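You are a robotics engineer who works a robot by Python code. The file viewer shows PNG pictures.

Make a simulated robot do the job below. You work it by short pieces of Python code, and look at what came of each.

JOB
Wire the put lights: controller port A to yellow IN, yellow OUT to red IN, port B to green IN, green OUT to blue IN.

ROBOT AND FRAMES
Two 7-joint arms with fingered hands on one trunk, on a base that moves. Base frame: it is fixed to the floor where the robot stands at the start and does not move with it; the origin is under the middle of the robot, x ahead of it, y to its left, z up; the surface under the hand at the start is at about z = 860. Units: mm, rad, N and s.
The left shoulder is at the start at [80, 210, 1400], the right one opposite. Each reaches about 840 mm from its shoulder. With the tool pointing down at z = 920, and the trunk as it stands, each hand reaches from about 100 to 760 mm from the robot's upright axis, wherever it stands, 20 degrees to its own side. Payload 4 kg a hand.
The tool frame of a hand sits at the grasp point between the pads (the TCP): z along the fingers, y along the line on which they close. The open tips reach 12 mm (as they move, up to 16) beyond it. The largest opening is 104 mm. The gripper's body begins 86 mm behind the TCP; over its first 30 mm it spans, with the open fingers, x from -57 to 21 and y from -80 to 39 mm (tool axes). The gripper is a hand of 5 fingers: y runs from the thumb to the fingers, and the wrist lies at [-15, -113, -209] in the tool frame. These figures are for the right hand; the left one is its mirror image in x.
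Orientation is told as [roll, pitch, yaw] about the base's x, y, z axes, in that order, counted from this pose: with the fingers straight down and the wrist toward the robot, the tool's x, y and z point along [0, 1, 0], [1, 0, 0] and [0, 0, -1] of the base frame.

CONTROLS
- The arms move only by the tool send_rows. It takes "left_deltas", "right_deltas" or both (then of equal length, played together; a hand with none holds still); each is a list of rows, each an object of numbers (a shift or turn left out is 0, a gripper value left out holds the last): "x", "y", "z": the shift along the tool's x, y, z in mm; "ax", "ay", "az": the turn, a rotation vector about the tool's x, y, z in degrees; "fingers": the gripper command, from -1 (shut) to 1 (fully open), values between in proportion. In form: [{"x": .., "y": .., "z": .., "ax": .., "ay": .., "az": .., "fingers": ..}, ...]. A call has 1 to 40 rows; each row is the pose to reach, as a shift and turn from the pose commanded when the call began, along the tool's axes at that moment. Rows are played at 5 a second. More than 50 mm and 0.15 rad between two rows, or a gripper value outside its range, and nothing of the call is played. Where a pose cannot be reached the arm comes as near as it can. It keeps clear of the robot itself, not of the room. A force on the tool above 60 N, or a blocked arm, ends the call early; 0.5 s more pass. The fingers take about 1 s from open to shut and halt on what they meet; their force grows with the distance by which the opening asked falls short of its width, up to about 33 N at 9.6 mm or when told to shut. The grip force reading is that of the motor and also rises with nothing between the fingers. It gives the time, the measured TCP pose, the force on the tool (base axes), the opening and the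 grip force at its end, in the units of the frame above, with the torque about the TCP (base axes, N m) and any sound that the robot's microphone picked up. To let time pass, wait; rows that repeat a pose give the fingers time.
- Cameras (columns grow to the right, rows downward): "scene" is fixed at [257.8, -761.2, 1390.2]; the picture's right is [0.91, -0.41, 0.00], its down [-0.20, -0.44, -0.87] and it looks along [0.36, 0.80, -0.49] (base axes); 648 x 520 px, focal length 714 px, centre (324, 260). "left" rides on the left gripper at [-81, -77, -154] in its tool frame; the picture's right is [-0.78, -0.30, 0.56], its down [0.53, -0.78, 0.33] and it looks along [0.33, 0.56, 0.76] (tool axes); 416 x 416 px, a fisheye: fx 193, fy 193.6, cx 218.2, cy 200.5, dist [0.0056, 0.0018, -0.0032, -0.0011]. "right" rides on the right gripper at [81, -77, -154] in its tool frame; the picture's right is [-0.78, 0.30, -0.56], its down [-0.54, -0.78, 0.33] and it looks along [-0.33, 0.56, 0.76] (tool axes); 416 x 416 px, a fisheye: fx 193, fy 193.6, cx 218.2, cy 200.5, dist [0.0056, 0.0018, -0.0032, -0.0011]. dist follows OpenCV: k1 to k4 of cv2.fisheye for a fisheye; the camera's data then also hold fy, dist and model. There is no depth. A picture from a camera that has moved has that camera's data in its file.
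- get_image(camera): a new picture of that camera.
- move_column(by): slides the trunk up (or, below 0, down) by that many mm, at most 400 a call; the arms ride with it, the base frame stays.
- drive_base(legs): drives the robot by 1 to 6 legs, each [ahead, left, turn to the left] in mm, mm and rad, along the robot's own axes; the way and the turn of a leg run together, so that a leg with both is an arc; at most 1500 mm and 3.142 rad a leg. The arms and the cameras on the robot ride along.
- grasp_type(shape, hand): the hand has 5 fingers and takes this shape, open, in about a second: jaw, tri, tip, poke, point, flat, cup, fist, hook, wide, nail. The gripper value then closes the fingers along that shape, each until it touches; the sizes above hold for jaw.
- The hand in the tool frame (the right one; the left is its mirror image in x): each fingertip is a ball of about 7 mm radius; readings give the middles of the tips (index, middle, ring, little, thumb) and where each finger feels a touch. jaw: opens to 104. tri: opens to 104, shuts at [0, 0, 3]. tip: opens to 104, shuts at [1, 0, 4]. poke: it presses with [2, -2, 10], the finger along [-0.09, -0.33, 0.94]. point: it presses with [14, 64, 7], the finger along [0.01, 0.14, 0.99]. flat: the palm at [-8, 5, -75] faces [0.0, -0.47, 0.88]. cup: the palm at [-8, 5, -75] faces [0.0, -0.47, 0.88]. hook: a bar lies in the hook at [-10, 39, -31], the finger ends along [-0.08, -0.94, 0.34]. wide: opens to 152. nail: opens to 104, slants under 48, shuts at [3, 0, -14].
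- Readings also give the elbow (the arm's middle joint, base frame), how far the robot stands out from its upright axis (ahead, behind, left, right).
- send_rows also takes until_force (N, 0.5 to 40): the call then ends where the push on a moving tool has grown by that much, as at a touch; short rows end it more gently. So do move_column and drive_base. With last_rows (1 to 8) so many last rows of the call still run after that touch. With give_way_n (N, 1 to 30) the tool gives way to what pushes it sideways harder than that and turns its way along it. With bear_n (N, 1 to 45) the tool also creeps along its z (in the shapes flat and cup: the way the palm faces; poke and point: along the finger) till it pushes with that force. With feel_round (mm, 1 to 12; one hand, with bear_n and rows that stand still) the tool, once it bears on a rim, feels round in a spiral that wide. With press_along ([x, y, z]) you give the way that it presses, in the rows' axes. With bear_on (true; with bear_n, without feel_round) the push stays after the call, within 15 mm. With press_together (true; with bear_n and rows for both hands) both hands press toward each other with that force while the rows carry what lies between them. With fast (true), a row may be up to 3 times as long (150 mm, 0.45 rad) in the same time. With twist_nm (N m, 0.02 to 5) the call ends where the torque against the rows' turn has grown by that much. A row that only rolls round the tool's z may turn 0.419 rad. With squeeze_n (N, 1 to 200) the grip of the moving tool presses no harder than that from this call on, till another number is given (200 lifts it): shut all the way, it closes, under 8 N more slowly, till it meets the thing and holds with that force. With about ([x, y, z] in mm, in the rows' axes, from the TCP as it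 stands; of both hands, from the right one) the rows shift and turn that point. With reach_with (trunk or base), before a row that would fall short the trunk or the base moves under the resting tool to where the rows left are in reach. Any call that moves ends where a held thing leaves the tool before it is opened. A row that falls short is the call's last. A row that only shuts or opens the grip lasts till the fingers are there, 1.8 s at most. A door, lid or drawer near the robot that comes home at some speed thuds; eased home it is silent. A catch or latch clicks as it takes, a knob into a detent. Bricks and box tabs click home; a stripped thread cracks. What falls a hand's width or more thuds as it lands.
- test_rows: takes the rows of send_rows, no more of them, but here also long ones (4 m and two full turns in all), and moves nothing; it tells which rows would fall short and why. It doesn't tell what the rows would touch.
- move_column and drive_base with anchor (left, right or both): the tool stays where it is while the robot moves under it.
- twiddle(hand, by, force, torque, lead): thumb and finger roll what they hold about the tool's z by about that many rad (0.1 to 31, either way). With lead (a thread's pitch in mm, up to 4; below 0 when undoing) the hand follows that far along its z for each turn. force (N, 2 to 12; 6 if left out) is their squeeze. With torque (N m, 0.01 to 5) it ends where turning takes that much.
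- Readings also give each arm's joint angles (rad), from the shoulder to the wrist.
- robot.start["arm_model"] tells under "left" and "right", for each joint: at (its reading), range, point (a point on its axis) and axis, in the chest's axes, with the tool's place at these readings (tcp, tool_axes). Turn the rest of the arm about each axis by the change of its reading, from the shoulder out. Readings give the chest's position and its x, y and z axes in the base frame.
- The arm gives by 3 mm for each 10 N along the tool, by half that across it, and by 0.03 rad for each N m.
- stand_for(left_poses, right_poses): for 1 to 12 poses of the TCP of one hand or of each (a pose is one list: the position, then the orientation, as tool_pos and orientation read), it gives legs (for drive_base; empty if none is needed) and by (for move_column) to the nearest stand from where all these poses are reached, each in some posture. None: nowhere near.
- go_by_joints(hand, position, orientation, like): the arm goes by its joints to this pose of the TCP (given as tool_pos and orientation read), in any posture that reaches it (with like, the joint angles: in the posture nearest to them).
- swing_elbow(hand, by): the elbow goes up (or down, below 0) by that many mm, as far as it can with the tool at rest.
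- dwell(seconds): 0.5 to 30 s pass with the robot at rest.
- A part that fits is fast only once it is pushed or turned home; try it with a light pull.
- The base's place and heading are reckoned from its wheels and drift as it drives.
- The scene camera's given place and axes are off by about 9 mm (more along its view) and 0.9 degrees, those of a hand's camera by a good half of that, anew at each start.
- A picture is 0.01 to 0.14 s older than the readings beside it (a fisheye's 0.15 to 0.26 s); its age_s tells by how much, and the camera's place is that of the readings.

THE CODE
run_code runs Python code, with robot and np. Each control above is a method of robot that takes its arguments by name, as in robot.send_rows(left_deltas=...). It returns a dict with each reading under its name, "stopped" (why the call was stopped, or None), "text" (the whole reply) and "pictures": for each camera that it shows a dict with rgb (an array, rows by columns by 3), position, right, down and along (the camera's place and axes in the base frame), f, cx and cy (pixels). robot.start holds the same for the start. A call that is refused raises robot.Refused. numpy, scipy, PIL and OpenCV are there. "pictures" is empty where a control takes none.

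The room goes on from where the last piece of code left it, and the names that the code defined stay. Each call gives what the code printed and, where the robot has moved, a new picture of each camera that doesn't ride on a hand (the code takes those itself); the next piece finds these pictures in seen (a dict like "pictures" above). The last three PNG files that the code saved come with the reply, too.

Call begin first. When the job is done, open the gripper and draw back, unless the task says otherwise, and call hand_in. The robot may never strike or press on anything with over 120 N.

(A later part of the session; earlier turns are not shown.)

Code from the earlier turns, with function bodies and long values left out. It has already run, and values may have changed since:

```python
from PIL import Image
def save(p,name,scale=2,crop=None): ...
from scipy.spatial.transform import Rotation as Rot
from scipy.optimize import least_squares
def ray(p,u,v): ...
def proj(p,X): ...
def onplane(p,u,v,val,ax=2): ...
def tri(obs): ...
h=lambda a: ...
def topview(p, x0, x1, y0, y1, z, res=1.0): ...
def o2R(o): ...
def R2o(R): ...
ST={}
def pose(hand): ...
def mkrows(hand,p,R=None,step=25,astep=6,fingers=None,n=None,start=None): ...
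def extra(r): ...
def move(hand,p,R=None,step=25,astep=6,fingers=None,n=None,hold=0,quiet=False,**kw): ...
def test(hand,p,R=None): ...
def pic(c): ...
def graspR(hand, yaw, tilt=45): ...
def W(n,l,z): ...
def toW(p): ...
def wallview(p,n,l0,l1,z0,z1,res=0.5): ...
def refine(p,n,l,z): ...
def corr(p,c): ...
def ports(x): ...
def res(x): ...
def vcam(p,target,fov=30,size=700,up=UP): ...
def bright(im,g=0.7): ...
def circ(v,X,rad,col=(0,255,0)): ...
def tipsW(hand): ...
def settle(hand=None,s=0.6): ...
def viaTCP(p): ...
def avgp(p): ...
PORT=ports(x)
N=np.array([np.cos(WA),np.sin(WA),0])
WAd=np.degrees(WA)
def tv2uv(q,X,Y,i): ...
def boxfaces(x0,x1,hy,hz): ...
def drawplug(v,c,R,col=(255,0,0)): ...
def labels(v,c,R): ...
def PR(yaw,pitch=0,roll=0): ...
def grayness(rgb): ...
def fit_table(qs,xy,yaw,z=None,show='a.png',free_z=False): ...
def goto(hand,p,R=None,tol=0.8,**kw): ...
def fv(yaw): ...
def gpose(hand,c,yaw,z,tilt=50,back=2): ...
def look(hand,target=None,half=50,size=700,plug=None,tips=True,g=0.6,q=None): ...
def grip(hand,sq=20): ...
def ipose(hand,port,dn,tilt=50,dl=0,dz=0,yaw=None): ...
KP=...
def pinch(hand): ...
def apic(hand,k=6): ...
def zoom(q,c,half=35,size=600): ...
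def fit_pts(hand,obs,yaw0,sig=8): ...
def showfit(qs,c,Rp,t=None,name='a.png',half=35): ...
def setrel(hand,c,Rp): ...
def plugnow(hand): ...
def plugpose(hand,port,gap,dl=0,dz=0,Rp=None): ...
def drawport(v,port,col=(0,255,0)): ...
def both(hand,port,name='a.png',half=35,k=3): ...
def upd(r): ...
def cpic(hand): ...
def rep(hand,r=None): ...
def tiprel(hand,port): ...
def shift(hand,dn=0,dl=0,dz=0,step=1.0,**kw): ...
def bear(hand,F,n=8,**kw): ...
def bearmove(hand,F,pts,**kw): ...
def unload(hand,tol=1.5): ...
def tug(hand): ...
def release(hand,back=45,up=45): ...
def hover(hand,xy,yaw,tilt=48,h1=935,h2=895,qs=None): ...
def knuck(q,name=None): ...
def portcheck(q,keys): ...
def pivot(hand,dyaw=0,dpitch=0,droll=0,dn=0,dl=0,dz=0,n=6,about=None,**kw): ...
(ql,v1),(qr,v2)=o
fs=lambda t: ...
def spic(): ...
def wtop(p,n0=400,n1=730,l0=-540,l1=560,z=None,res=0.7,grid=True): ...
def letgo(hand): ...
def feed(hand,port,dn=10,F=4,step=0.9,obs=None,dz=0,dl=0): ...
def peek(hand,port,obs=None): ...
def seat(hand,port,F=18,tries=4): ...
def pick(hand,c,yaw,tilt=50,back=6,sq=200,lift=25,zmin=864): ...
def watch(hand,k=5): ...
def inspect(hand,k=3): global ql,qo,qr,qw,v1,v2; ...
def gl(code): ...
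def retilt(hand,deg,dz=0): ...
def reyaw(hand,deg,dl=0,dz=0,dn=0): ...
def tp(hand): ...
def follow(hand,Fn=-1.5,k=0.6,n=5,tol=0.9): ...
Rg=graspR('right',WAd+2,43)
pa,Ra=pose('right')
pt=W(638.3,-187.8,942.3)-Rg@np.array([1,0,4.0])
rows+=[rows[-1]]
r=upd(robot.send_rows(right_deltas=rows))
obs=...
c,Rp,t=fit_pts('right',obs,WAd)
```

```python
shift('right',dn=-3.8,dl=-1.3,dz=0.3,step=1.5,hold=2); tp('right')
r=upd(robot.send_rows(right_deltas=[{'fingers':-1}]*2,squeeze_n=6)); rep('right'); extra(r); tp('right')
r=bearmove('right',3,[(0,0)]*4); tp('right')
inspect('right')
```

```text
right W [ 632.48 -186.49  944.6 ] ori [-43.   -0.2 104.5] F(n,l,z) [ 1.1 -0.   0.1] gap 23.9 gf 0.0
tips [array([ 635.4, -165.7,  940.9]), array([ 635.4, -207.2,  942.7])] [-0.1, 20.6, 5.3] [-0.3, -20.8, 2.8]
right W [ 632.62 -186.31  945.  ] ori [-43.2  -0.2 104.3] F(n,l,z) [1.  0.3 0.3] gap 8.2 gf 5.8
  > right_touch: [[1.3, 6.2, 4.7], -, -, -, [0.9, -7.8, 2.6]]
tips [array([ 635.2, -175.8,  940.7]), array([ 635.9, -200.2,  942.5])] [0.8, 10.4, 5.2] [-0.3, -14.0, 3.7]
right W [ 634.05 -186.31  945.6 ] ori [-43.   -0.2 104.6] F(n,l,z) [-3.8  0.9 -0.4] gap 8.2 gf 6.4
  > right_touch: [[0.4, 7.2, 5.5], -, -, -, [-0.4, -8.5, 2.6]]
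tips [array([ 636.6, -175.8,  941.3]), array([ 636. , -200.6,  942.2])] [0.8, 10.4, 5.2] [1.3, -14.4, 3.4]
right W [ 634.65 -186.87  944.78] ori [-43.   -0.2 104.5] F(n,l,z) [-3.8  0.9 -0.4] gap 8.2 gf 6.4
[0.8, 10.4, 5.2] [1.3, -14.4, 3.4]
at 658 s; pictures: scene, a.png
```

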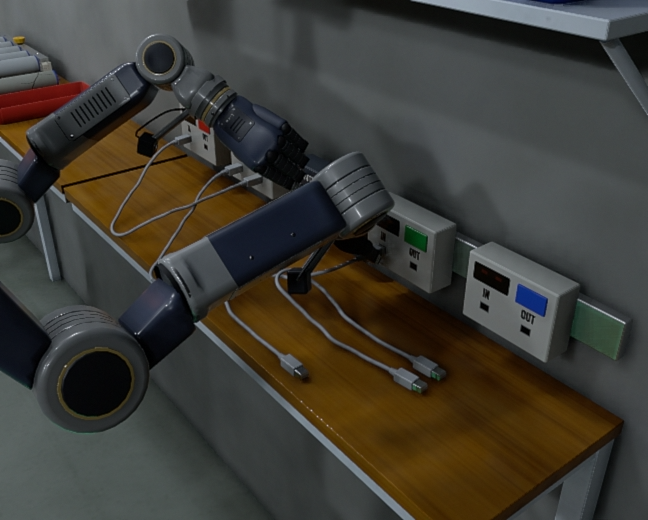

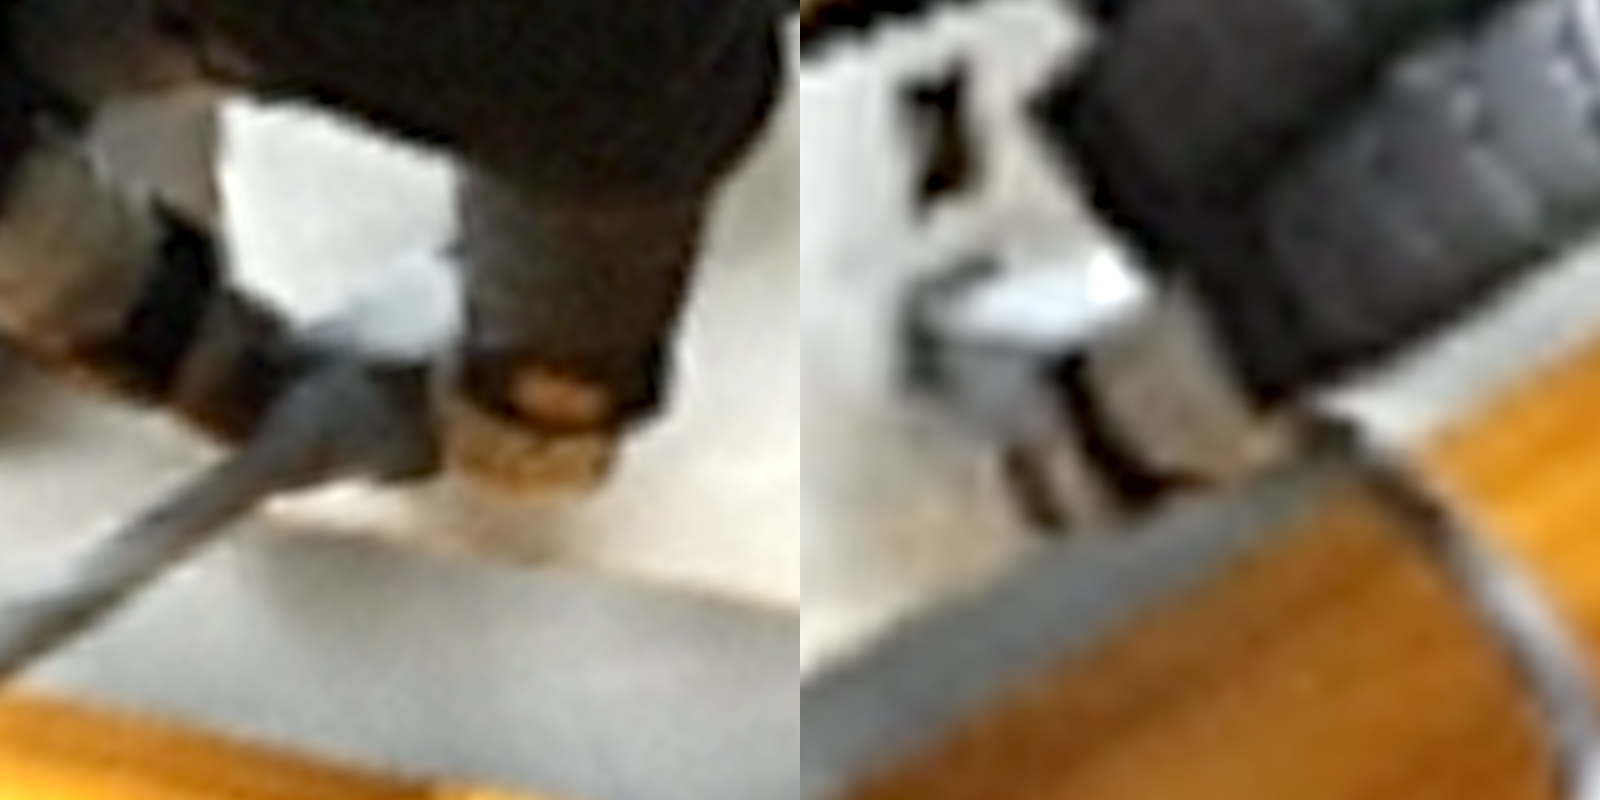

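```python
setrel('right',W(642.5,-187.8,942.5),PR(WAd))
r=upd(robot.send_rows(right_deltas=[{'fingers':-1}]*3,squeeze_n=200)); rep('right'); tp('right')
ok=seat('right','gIN',F=23,tries=2); print(ok); tp('right')
inspect('right')
```

```text
right W [ 634.34 -186.89  945.5 ] ori [-43.   -0.2 104.5] F(n,l,z) [-3.7 -0.1 -0.2] gap 5.9 gf 32.8
tips [array([ 636.1, -176. ,  941.9]), array([ 635.6, -198.5,  943.4])] [0.9, 10.8, 4.1] [0.8, -11.7, 2.1]
right W [ 639.76 -186.42  945.6 ] ori [-42.4  -0.1 104.8] F(n,l,z) [-22.3  -1.5   3.4] gap 8.6 gf 32.8
  > right_touch: [[1.7, 9.1, 3.8], -, -, -, [2.5, -5.2, 2.2]]
[11.01  0.22 -0.48] [1.4, 13.3, 4.0] [4.0, -9.9, 0.7]
right W [ 640.72 -187.65  945.3 ] ori [-42.4  -0.1 104.8] F(n,l,z) [-22.4  -1.7   2.3] gap 8.6 gf 33.3
  > right_touch: [[1.0, 9.7, 4.2], -, -, -, [4.2, -5.2, 2.1]]
[11.97 -1.01 -0.78] [1.4, 13.3, 4.0] [4.7, -8.8, 0.4]
False
tips [array([ 641.8, -174.3,  941.4]), array([ 637.9, -196.6,  941.8])] [1.4, 13.3, 4.0] [4.7, -8.8, 0.4]
right W [ 641.22 -188.05  945.81] ori [-42.4  -0.1 104.9] F(n,l,z) [-22.4  -1.7   2.3] gap 8.6 gf 33.3
[1.4, 13.3, 4.0] [4.7, -8.8, 0.4]
at 662 s; pictures: scene, a.png
```

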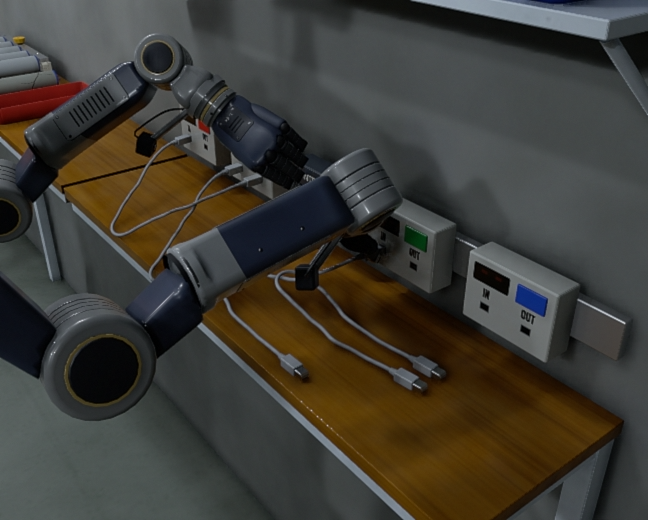

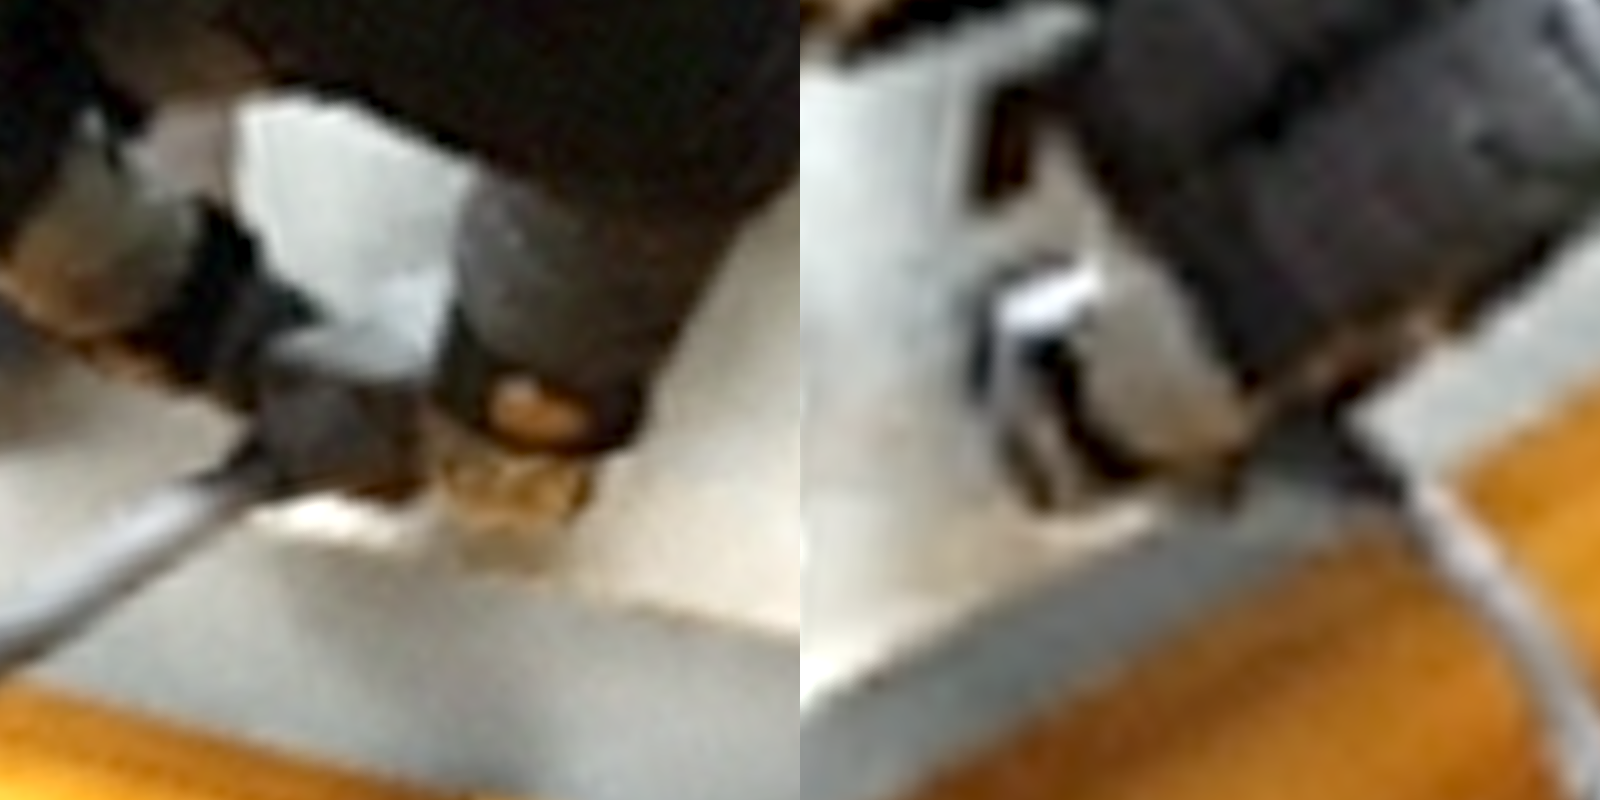

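```python
r=bearmove('right',26,[(-0.5*i,0.33*i) for i in range(1,6)]+[(-2.5,1.65)]*3); tp('right')
inspect('right')
```

```text
right W [ 643.3  -189.44  946.1 ] ori [-42.3  -0.2 105.3] F(n,l,z) [-25.   -2.1   2.1] gap 9.0 gf 33.1
  > right_touch: [[1.2, 11.2, 4.1], -, -, -, [6.1, -3.0, 0.8]]
tips [array([ 645.1, -174.2,  942.1]), array([ 639. , -196.2,  941.6])] [0.8, 15.1, 4.7] [6.5, -6.5, 0.2]
right W [ 643.58 -189.75  946.55] ori [-42.3  -0.1 105.2] F(n,l,z) [-25.   -2.1   2.1] gap 9.0 gf 33.1
[0.8, 15.1, 4.7] [6.5, -6.5, 0.2]
at 664 s; pictures: scene, a.png
```

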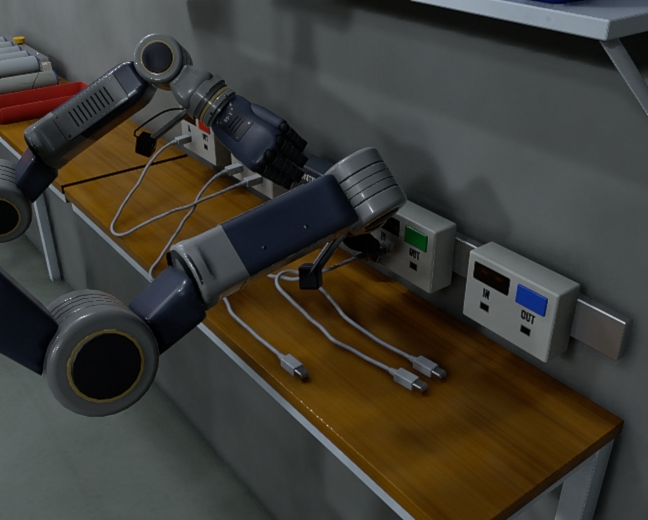

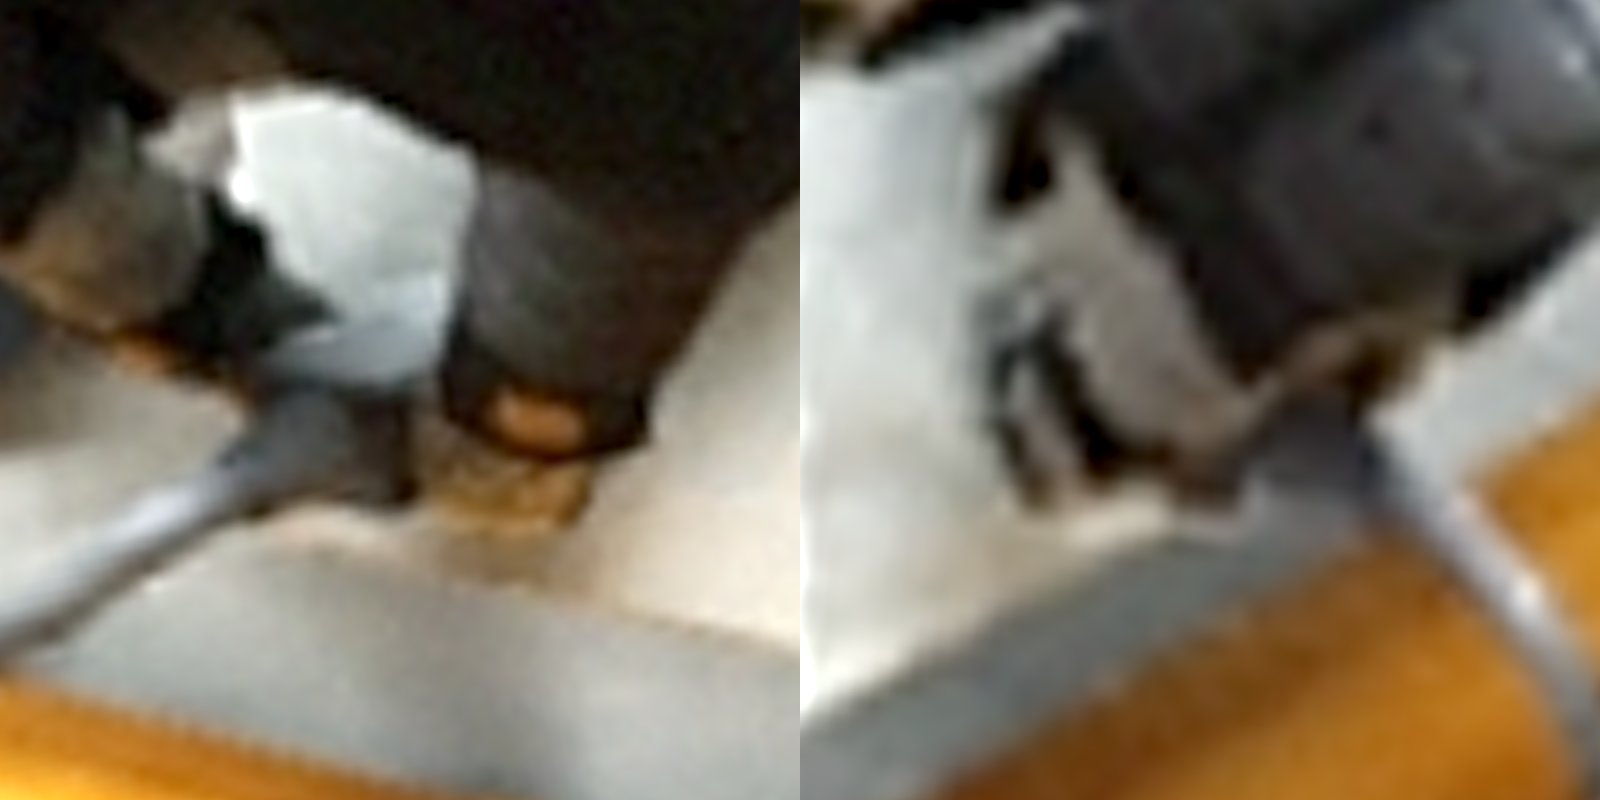

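```python
follow('right',Fn=-2.5,k=0.33,n=1); unload('right',tol=3.5); tp('right')
r=upd(robot.send_rows(right_deltas=[{'fingers':-1}]*3,squeeze_n=6)); rep('right'); tp('right')
follow('right',n=2)
r=upd(robot.send_rows(right_deltas=[{'fingers':-0.5}]*2)); rep('right'); extra(r)
for tl in (55,62,68):
    Rg=graspR('right',WAd+6,tl); print(tl); test('right',W(636,-187.6,943)-Rg@np.array([0,0,4.0]),Rg)
inspect('right',k=2)
```

```text
F [-24.72  -1.12   1.25] [ 643.5  -189.48  946.1 ] [0.8, 15.1, 4.7] [6.5, -6.5, 0.2] 32.7
unloaded [-1.45  0.4  -0.6 ]
tips [array([ 644.4, -174.9,  943.7]), array([ 639.3, -198. ,  943.4])] [-0.1, 15.2, 3.9] [4.4, -7.6, -0.1]
right W [ 641.1  -188.25  946.2 ] ori [-43.1  -0.2 104.6] F(n,l,z) [-3.8  2.5 -0.9] gap 8.6 gf 7.4
tips [array([ 644.2, -173.8,  942.7]), array([ 638.7, -197.7,  941.4])] [-0.3, 14.3, 5.1] [5.3, -9.4, 1.6]
F [-3.1   1.66 -0.58] [ 641.22 -188.17  946.2 ] [-0.3, 14.3, 5.1] [5.9, -10.9, 1.1] 6.6
F [-2.28  1.47 -0.14] [ 641.01 -188.23  946.4 ] [0.6, 12.9, 5.0] [5.9, -10.9, 1.1] 5.8
right W [ 641.67 -189.9   946.4 ] ori [-43.1  -0.1 104.4] F(n,l,z) [ 0.3 -0.4 -0.5] gap 26.0 gf 0.0
55
62
68
right W [ 641.6  -190.31  947.06] ori [-43.2  -0.1 104.4] F(n,l,z) [ 0.3 -0.4 -0.5] gap 26.0 gf 0.0
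[-0.1, 20.6, 4.2] [0.4, -20.8, 2.9]
at 675 s; pictures: scene, a.png
```

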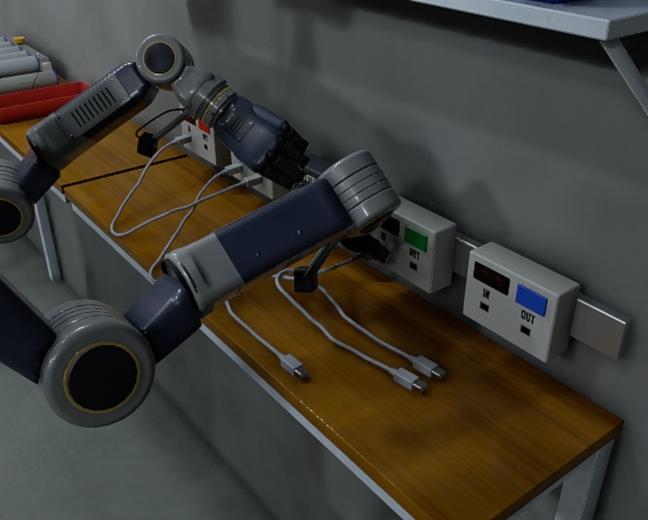

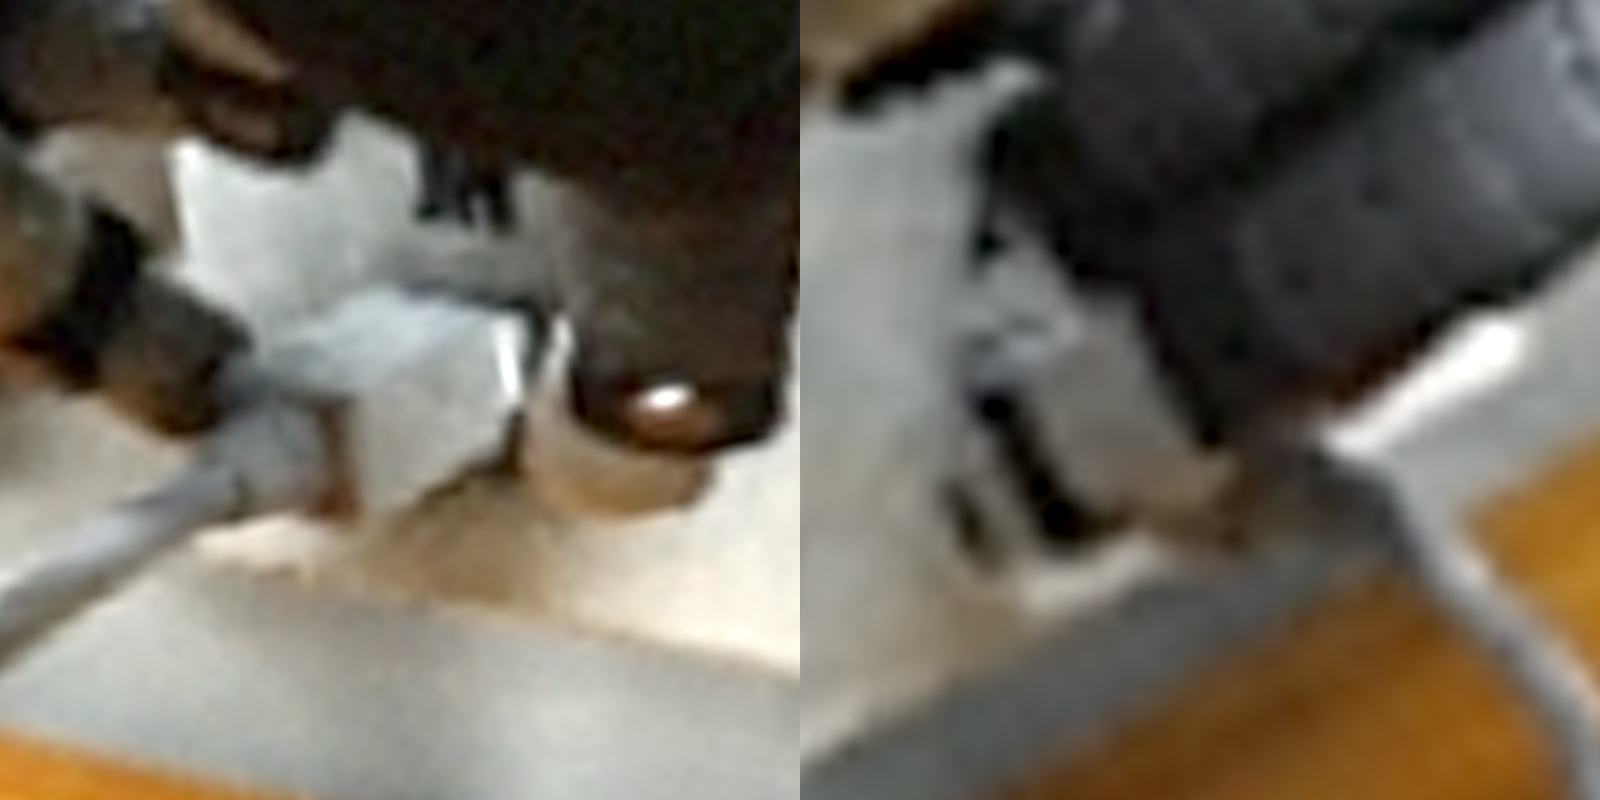

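```python
for tl in (55,62,68):
    Rg=graspR('right',WAd+6,tl); print(tl, test('right',W(636,-187.6,943)-Rg@np.array([0,0,4.0]),Rg))
    cam=W(636,-187.6,943)+Rg@np.array([81,-77,-154.]); wr=W(636,-187.6,943)+Rg@np.array([-15,-113,-209.]); print(' cam',toW(cam),'wrist',toW(wr))
obs=[(v1,'rtl',(205,385)),(v1,'rtr',(350,402)),(v1,'rbr',(360,522)),(v1,'ftl',(380,288)),(v1,'ftr',(512,315)),(v1,'fbr',(520,405))]
def fit_axis(obs,l=None,z=None):
    def f(t):
        c=W(t[0],t[1],t[2]);Rr=PR(t[3],t[4],0); out=[]
        for v,k,uv in obs: out+=list((proj(v,c+Rr@np.array(KP[k],float))-uv)/8)
        tip=toW(c+20*Rr[:,0]); out+=[(tip[1]-l)/0.7,(tip[2]-z)/0.7,(t[3]-WAd)/5,t[4]/5]
        return np.array(out)
    s=least_squares(f,[643,l,z,WAd,0],loss='soft_l1'); print(s.x,s.cost,(f(s.x)*8).round(0)); return s.x
fit_axis(obs,-187.4,943)
print(ST['right_elbow'] if 'right_elbow' in ST else [k for k in ST])
```

```text
55 every row is in reach
right fingertips at the last pose, as now bent (base frame): [[654.0, -28.0, 942.0], [625.0, -62.0, 980.0], [629.0, -65.0, 997.0], [631.0, -67.0, 1010.0], [666.0, -68.0, 943.0]]
 cam [ 472.39 -282.22  964.98] wrist [ 486.1  -316.98 1075.16]
62 every row is in reach
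right fingertips at the last pose, as now bent (base frame): [[654.0, -28.0, 942.0], [621.0, -64.0, 975.0], [623.0, -67.0, 993.0], [624.0, -69.0, 1005.0], [666.0, -68.0, 943.0]]
 cam [ 471.   -282.37  943.78] wrist [ 471.29 -318.53 1054.36]
68 every row is in reach
right fingertips at the last pose, as now bent (base frame): [[654.0, -28.0, 942.0], [618.0, -65.0, 971.0], [618.0, -69.0, 988.0], [618.0, -71.0, 1000.0], [666.0, -68.0, 943.0]]
 cam [ 471.87 -282.28  925.59] wrist [ 460.68 -319.65 1035.2 ]
[ 649.01 -184.88  941.78    5.49    4.54] 6.294780773177158 [ 13. -10.   1.   1.  -2.  11.   4.   0.  -2.  -5.  -7.  25.   2.   4. -11.   7.]
[283.2, -244.1, 1025.7]
at 675 s; pictures: scene
```

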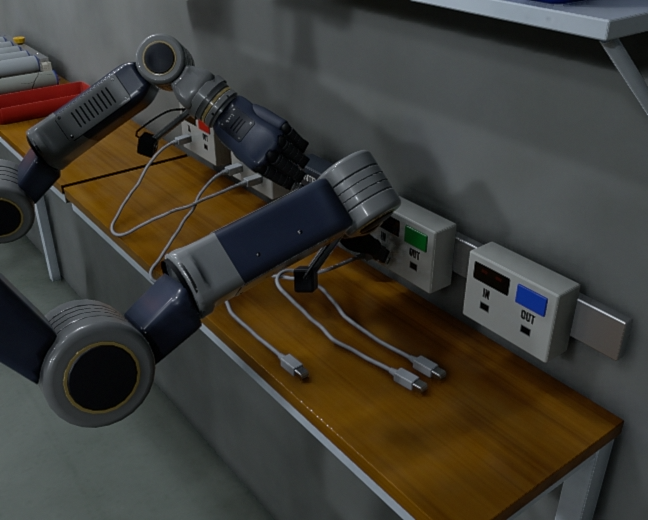

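```python
shift('right',dn=-8,dl=2,dz=20,step=5,quiet=True); extra(ST)
Rg=graspR('right',WAd+6,62); goto('right',W(612,-187.6,975)-Rg@np.array([0,0,4.0]),Rg,step=8,astep=3)
settle()
def portview(port,name='a.png',half=32,cams=('left','right')):
    top=[];bot=[]; out=[]
    for hd in cams:
        q=apic(hd,3) if hd!='scene' else spic(); v=zoom(q,PORT[port]-13*N,half,700); top.append(v['rgb'].copy()); drawplug(v,PORT[port]-14*N,PR(WAd)); drawport(v,port); bot.append(v['rgb']); out.append(v)
    Image.fromarray(np.vstack([np.hstack(top),np.hstack(bot)])).save(name); return out
vs=portview('gIN')
```

```text
right W [ 607.6 -189.4  977.9] ori [-62.1   0.1 108.4] F(n,l,z) [-0.2  1.  -0.2] gap 26.0 gf 0.0
at 680 s; pictures: scene, a.png
```

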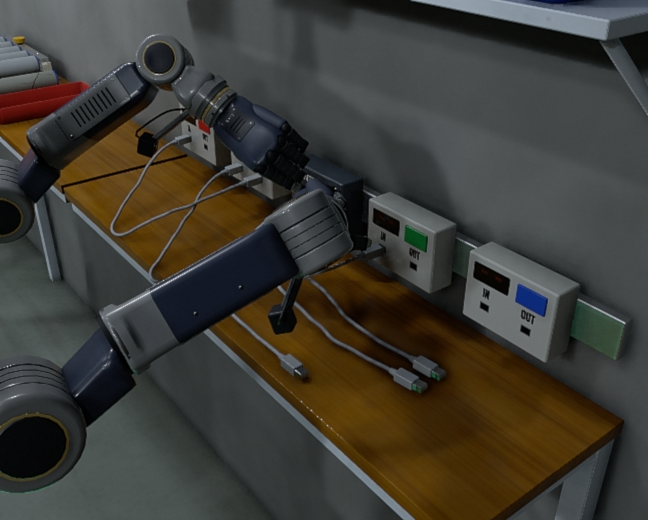

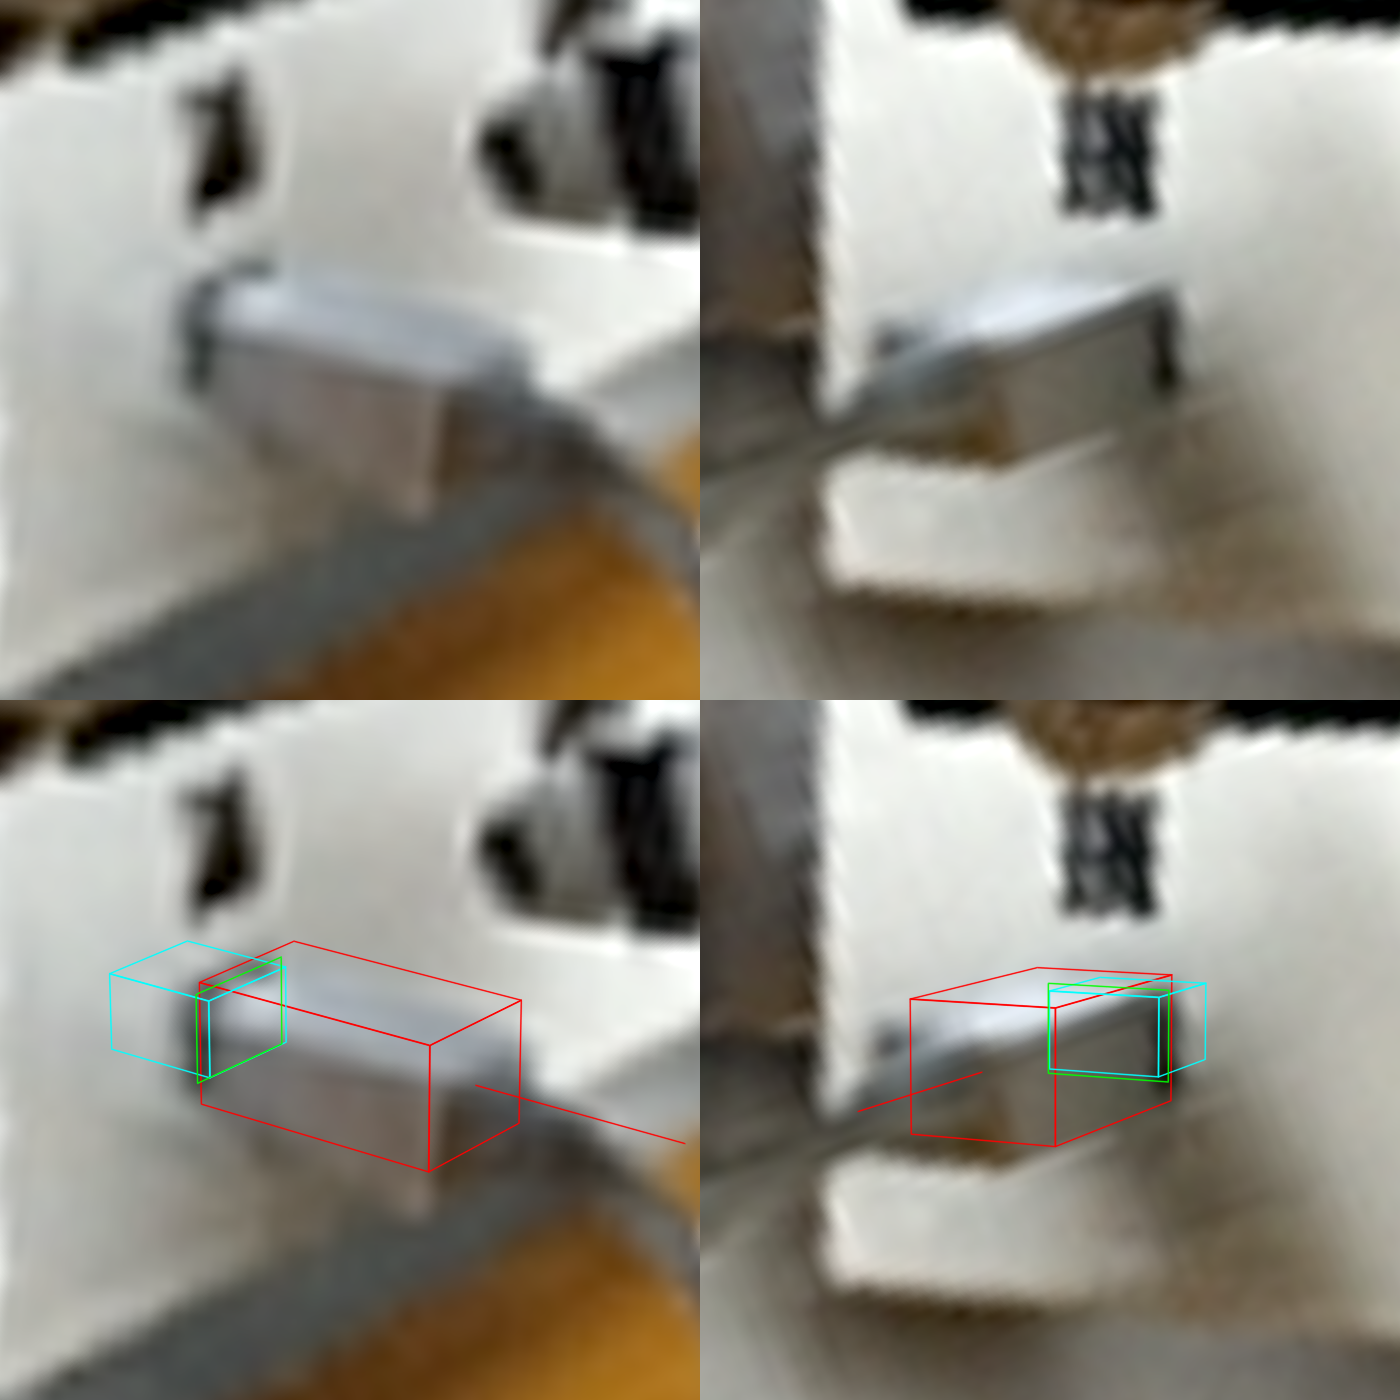

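```python
va,vb=vs
obs=[(va,'rtl',(440,385)),(va,'rbl',(428,518)),(va,'rtr',(528,340)),(va,'ftl',(215,315)),(va,'fbl',(212,418)),(va,'ftr',(305,268)),
     (vb,'rtl',(170,330)),(vb,'rtr',(302,345)),(vb,'rbr',(308,475)),(vb,'ftr',(452,290)),(vb,'fbr',(462,412))]
x=fit_axis(obs,-187.0,943)
```

```text
[ 644.98 -185.59  941.6     8.3     3.07] 5.229022112527881 [ -7.   3.  -2.  -5.   6.   3.  -1. -12.  -2.   5.  11.  -5.  -1.  -1.   7.  -5.   5.   3.  -5.   0. -12.   4.   1.  -4.  -6.   5.]
at 680 s; pictures: none, as the robot has not moved
```

```python
Rg=graspR('right',WAd+6,62)
goto('right',W(630,-186.3,962)-Rg@np.array([0,0,4.0]),Rg,step=6)
goto('right',W(638,-186.3,942.3)-Rg@np.array([0,0,4.0]),Rg,step=4); tp('right')
r=upd(robot.send_rows(right_deltas=[{'fingers':-1}]*2,squeeze_n=6)); rep('right'); extra(r); tp('right')
inspect('right')
```

```text
right W [ 626.42 -186.61  963.  ] ori [-62.1   0.2 107.9] F(n,l,z) [ 0.5  0.6 -0.1] gap 26.0 gf 0.0
right W [ 634.49 -185.69  943.5 ] ori [-61.8   0.  107.9] F(n,l,z) [0.7 0.7 0.3] gap 26.0 gf 0.2
tips [array([ 636.2, -164.8,  941.6]), array([ 638.9, -206.2,  941.8])] [-0.1, 20.6, 4.2] [0.4, -20.8, 2.9]
right W [ 634.36 -185.36  943.7 ] ori [-61.8   0.  107.9] F(n,l,z) [0.6 0.7 0.1] gap 7.8 gf 5.9
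  > right_touch: [[1.2, 7.1, 4.2], -, -, -, [-0.6, -8.1, 5.3]]
tips [array([ 637.1, -173.8,  939.8]), array([ 638.2, -199.8,  942. ])] [1.6, 11.2, 5.3] [0.4, -14.8, 2.9]
right W [ 634.37 -185.27  944.16] ori [-61.8   0.  107.9] F(n,l,z) [0.6 0.7 0.1] gap 7.8 gf 5.9
[1.6, 11.2, 5.3] [0.4, -14.8, 2.9]
at 687 s; pictures: scene, a.png
```

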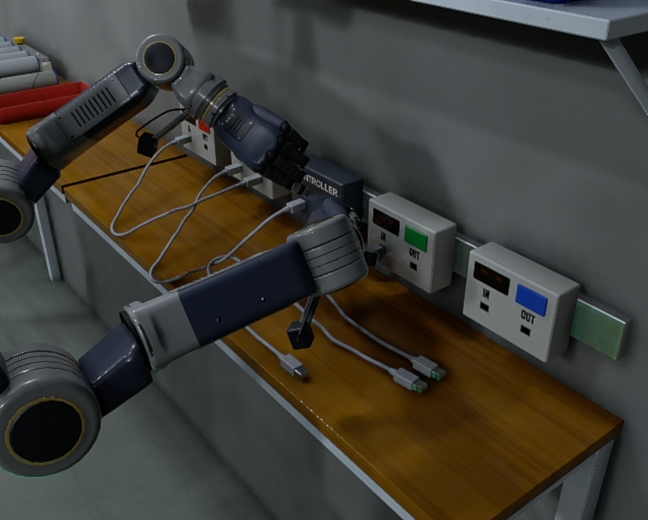

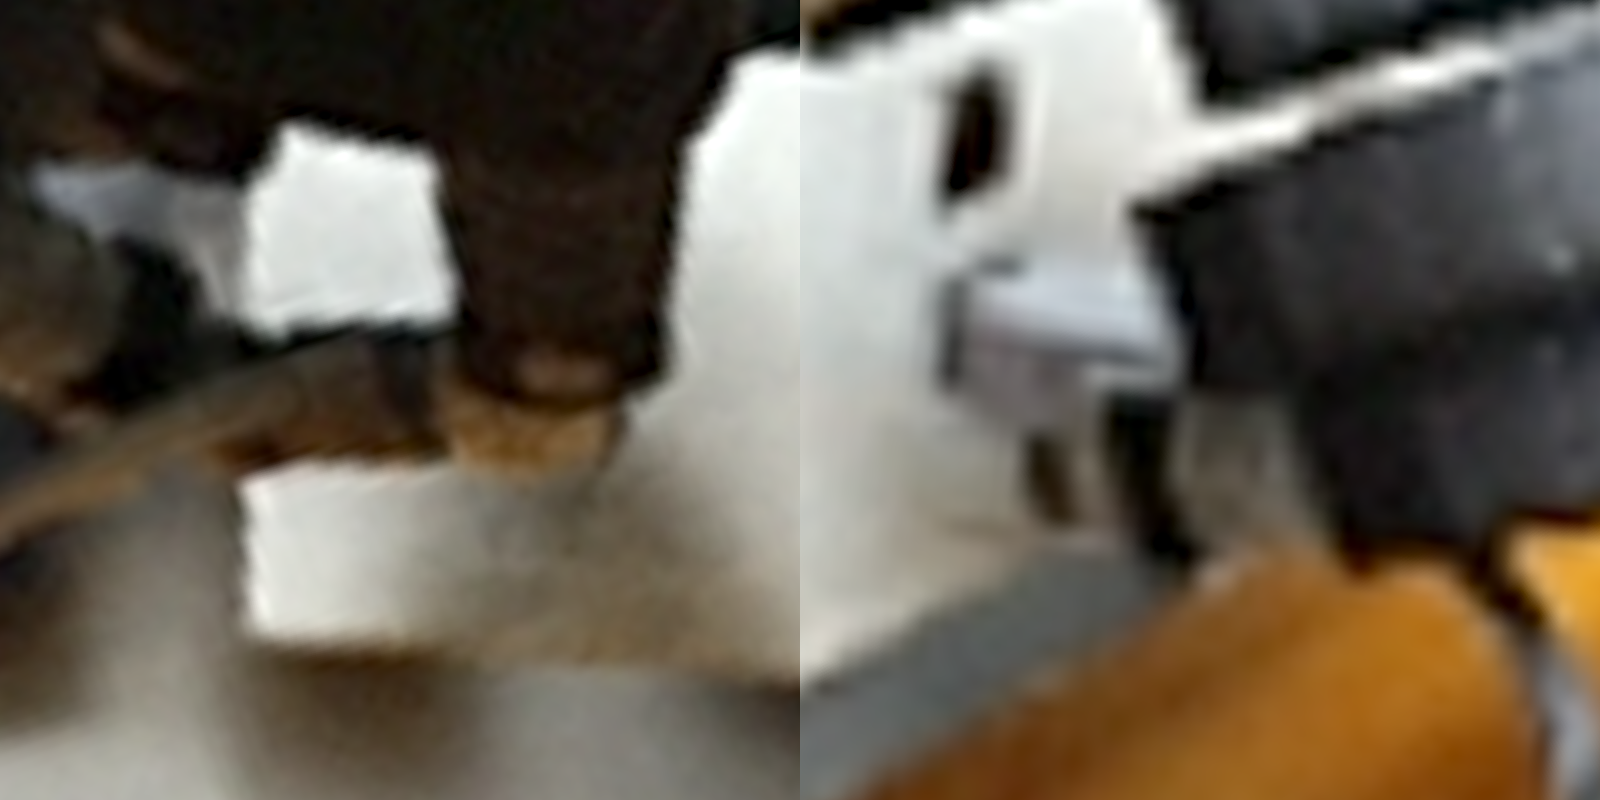

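```python
r=upd(robot.send_rows(right_deltas=[{'fingers':-1}]*3,squeeze_n=200)); rep('right'); tp('right')
r=bearmove('right',14,[(-0.5*i,0.45*i) for i in range(1,5)]+[(-2,1.8)]*1); tp('right')
if 'heard' not in r['text']:
    r=bearmove('right',25,[(-0.25*i,0.15*i) for i in range(1,5)]+[(-1,0.6)]*2); tp('right')
inspect('right')
```

```text
right W [ 633.6  -186.52  943.5 ] ori [-61.9  -0.1 108.3] F(n,l,z) [ 0.1 -1.9  0.9] gap 5.7 gf 33.0
tips [array([ 634.9, -174.6,  940.7]), array([ 636.7, -198.2,  942.9])] [1.3, 11.7, 3.6] [-0.4, -11.9, 1.9]
right W [ 636.39 -186.41  944.1 ] ori [-61.3  -0.2 108.6] F(n,l,z) [-13.5  -1.3  -0.3] gap 7.3 gf 32.5
  > right_touch: [[0.4, 9.0, 4.5], -, -, -, [1.1, -6.1, 2.3]]
tips [array([ 638.5, -174.2,  941.2]), array([ 638.1, -197.1,  942.4])] [0.9, 11.9, 4.4] [1.2, -10.8, 1.3]
right W [ 642.71 -189.82  945.5 ] ori [-61.2  -0.3 108.9] F(n,l,z) [-22.   -3.6   0.7] gap 8.5 gf 33.0
  > right_touch: [[2.2, 11.5, 4.2], -, -, -, [2.4, -3.3, 2.4]]
  > heard: snap
tips [array([ 644.6, -176.1,  941.9]), array([ 643.1, -197.9,  942.7])] [1.6, 13.4, 4.8] [2.7, -8.1, 0.8]
right W [ 642.95 -189.39  945.78] ori [-61.2  -0.3 108.8] F(n,l,z) [-22.   -3.6   0.7] gap 8.5 gf 33.0
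[1.6, 13.4, 4.8] [2.7, -8.1, 0.8]
at 690 s; pictures: scene, a.png
```

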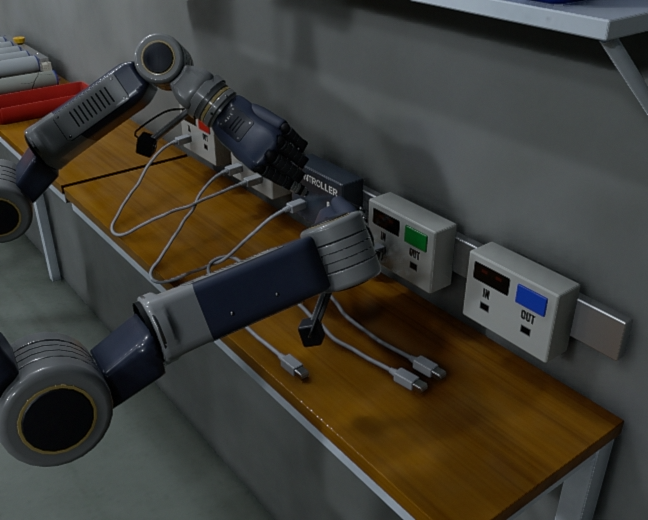

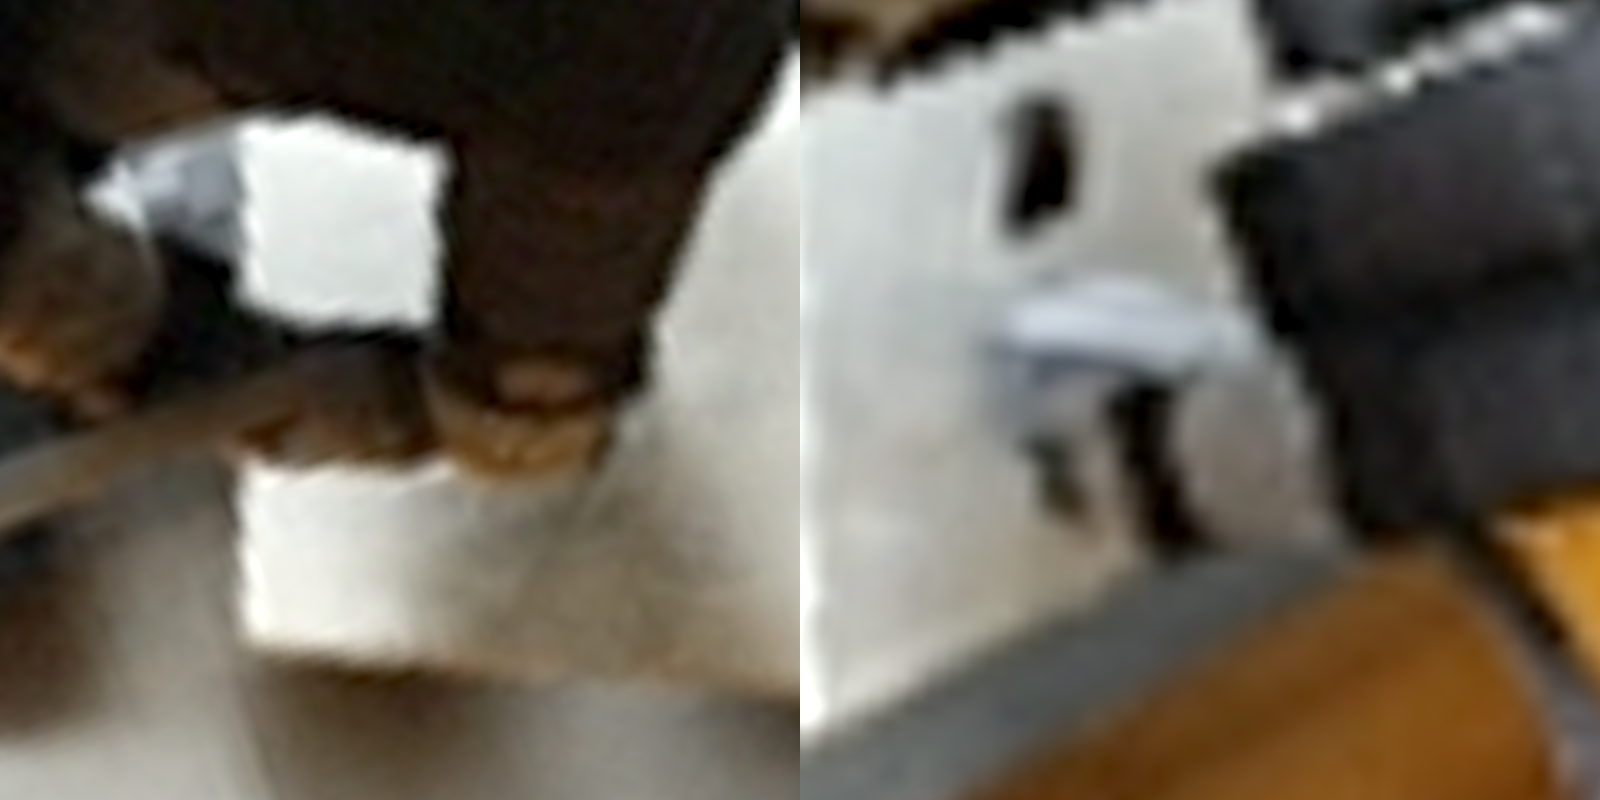

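```python
unload('right'); tug('right'); release('right',back=45,up=45)
vs=portview('gIN',name='b.png')
goto('right',W(570,-250,1040),graspR('right',WAd,35),step=15,astep=4,tol=3)
settle(); qs_=spic(); qr_=apic('right',2); ql_=apic('left',2)
```

```text
unloaded [-0.82  1.89 -1.84]
tug F [-0.36  2.09 -3.16] moved [ 0.89 -0.6  -0.2 ]
  > right_touch: [[0.8, 11.4, 3.8], -, -, -, [1.5, -4.2, 2.2]]
right W [ 641.42 -190.57  945.9 ] ori [-61.8  -0.1 108.4] F(n,l,z) [0.6 0.1 0.7] gap 29.0 gf 0.1
right W [ 594.88 -191.46  989.7 ] ori [-61.8  -0.1 108.4] F(n,l,z) [ 0.3  0.4 -1.2] gap 29.0 gf 0.1
right W [ 572.02 -250.87 1038.  ] ori [-35.1  -0.1 102. ] F(n,l,z) [ 0.1  0.4 -0.1] gap 29.0 gf 0.0
at 705 s; pictures: scene, b.png
```

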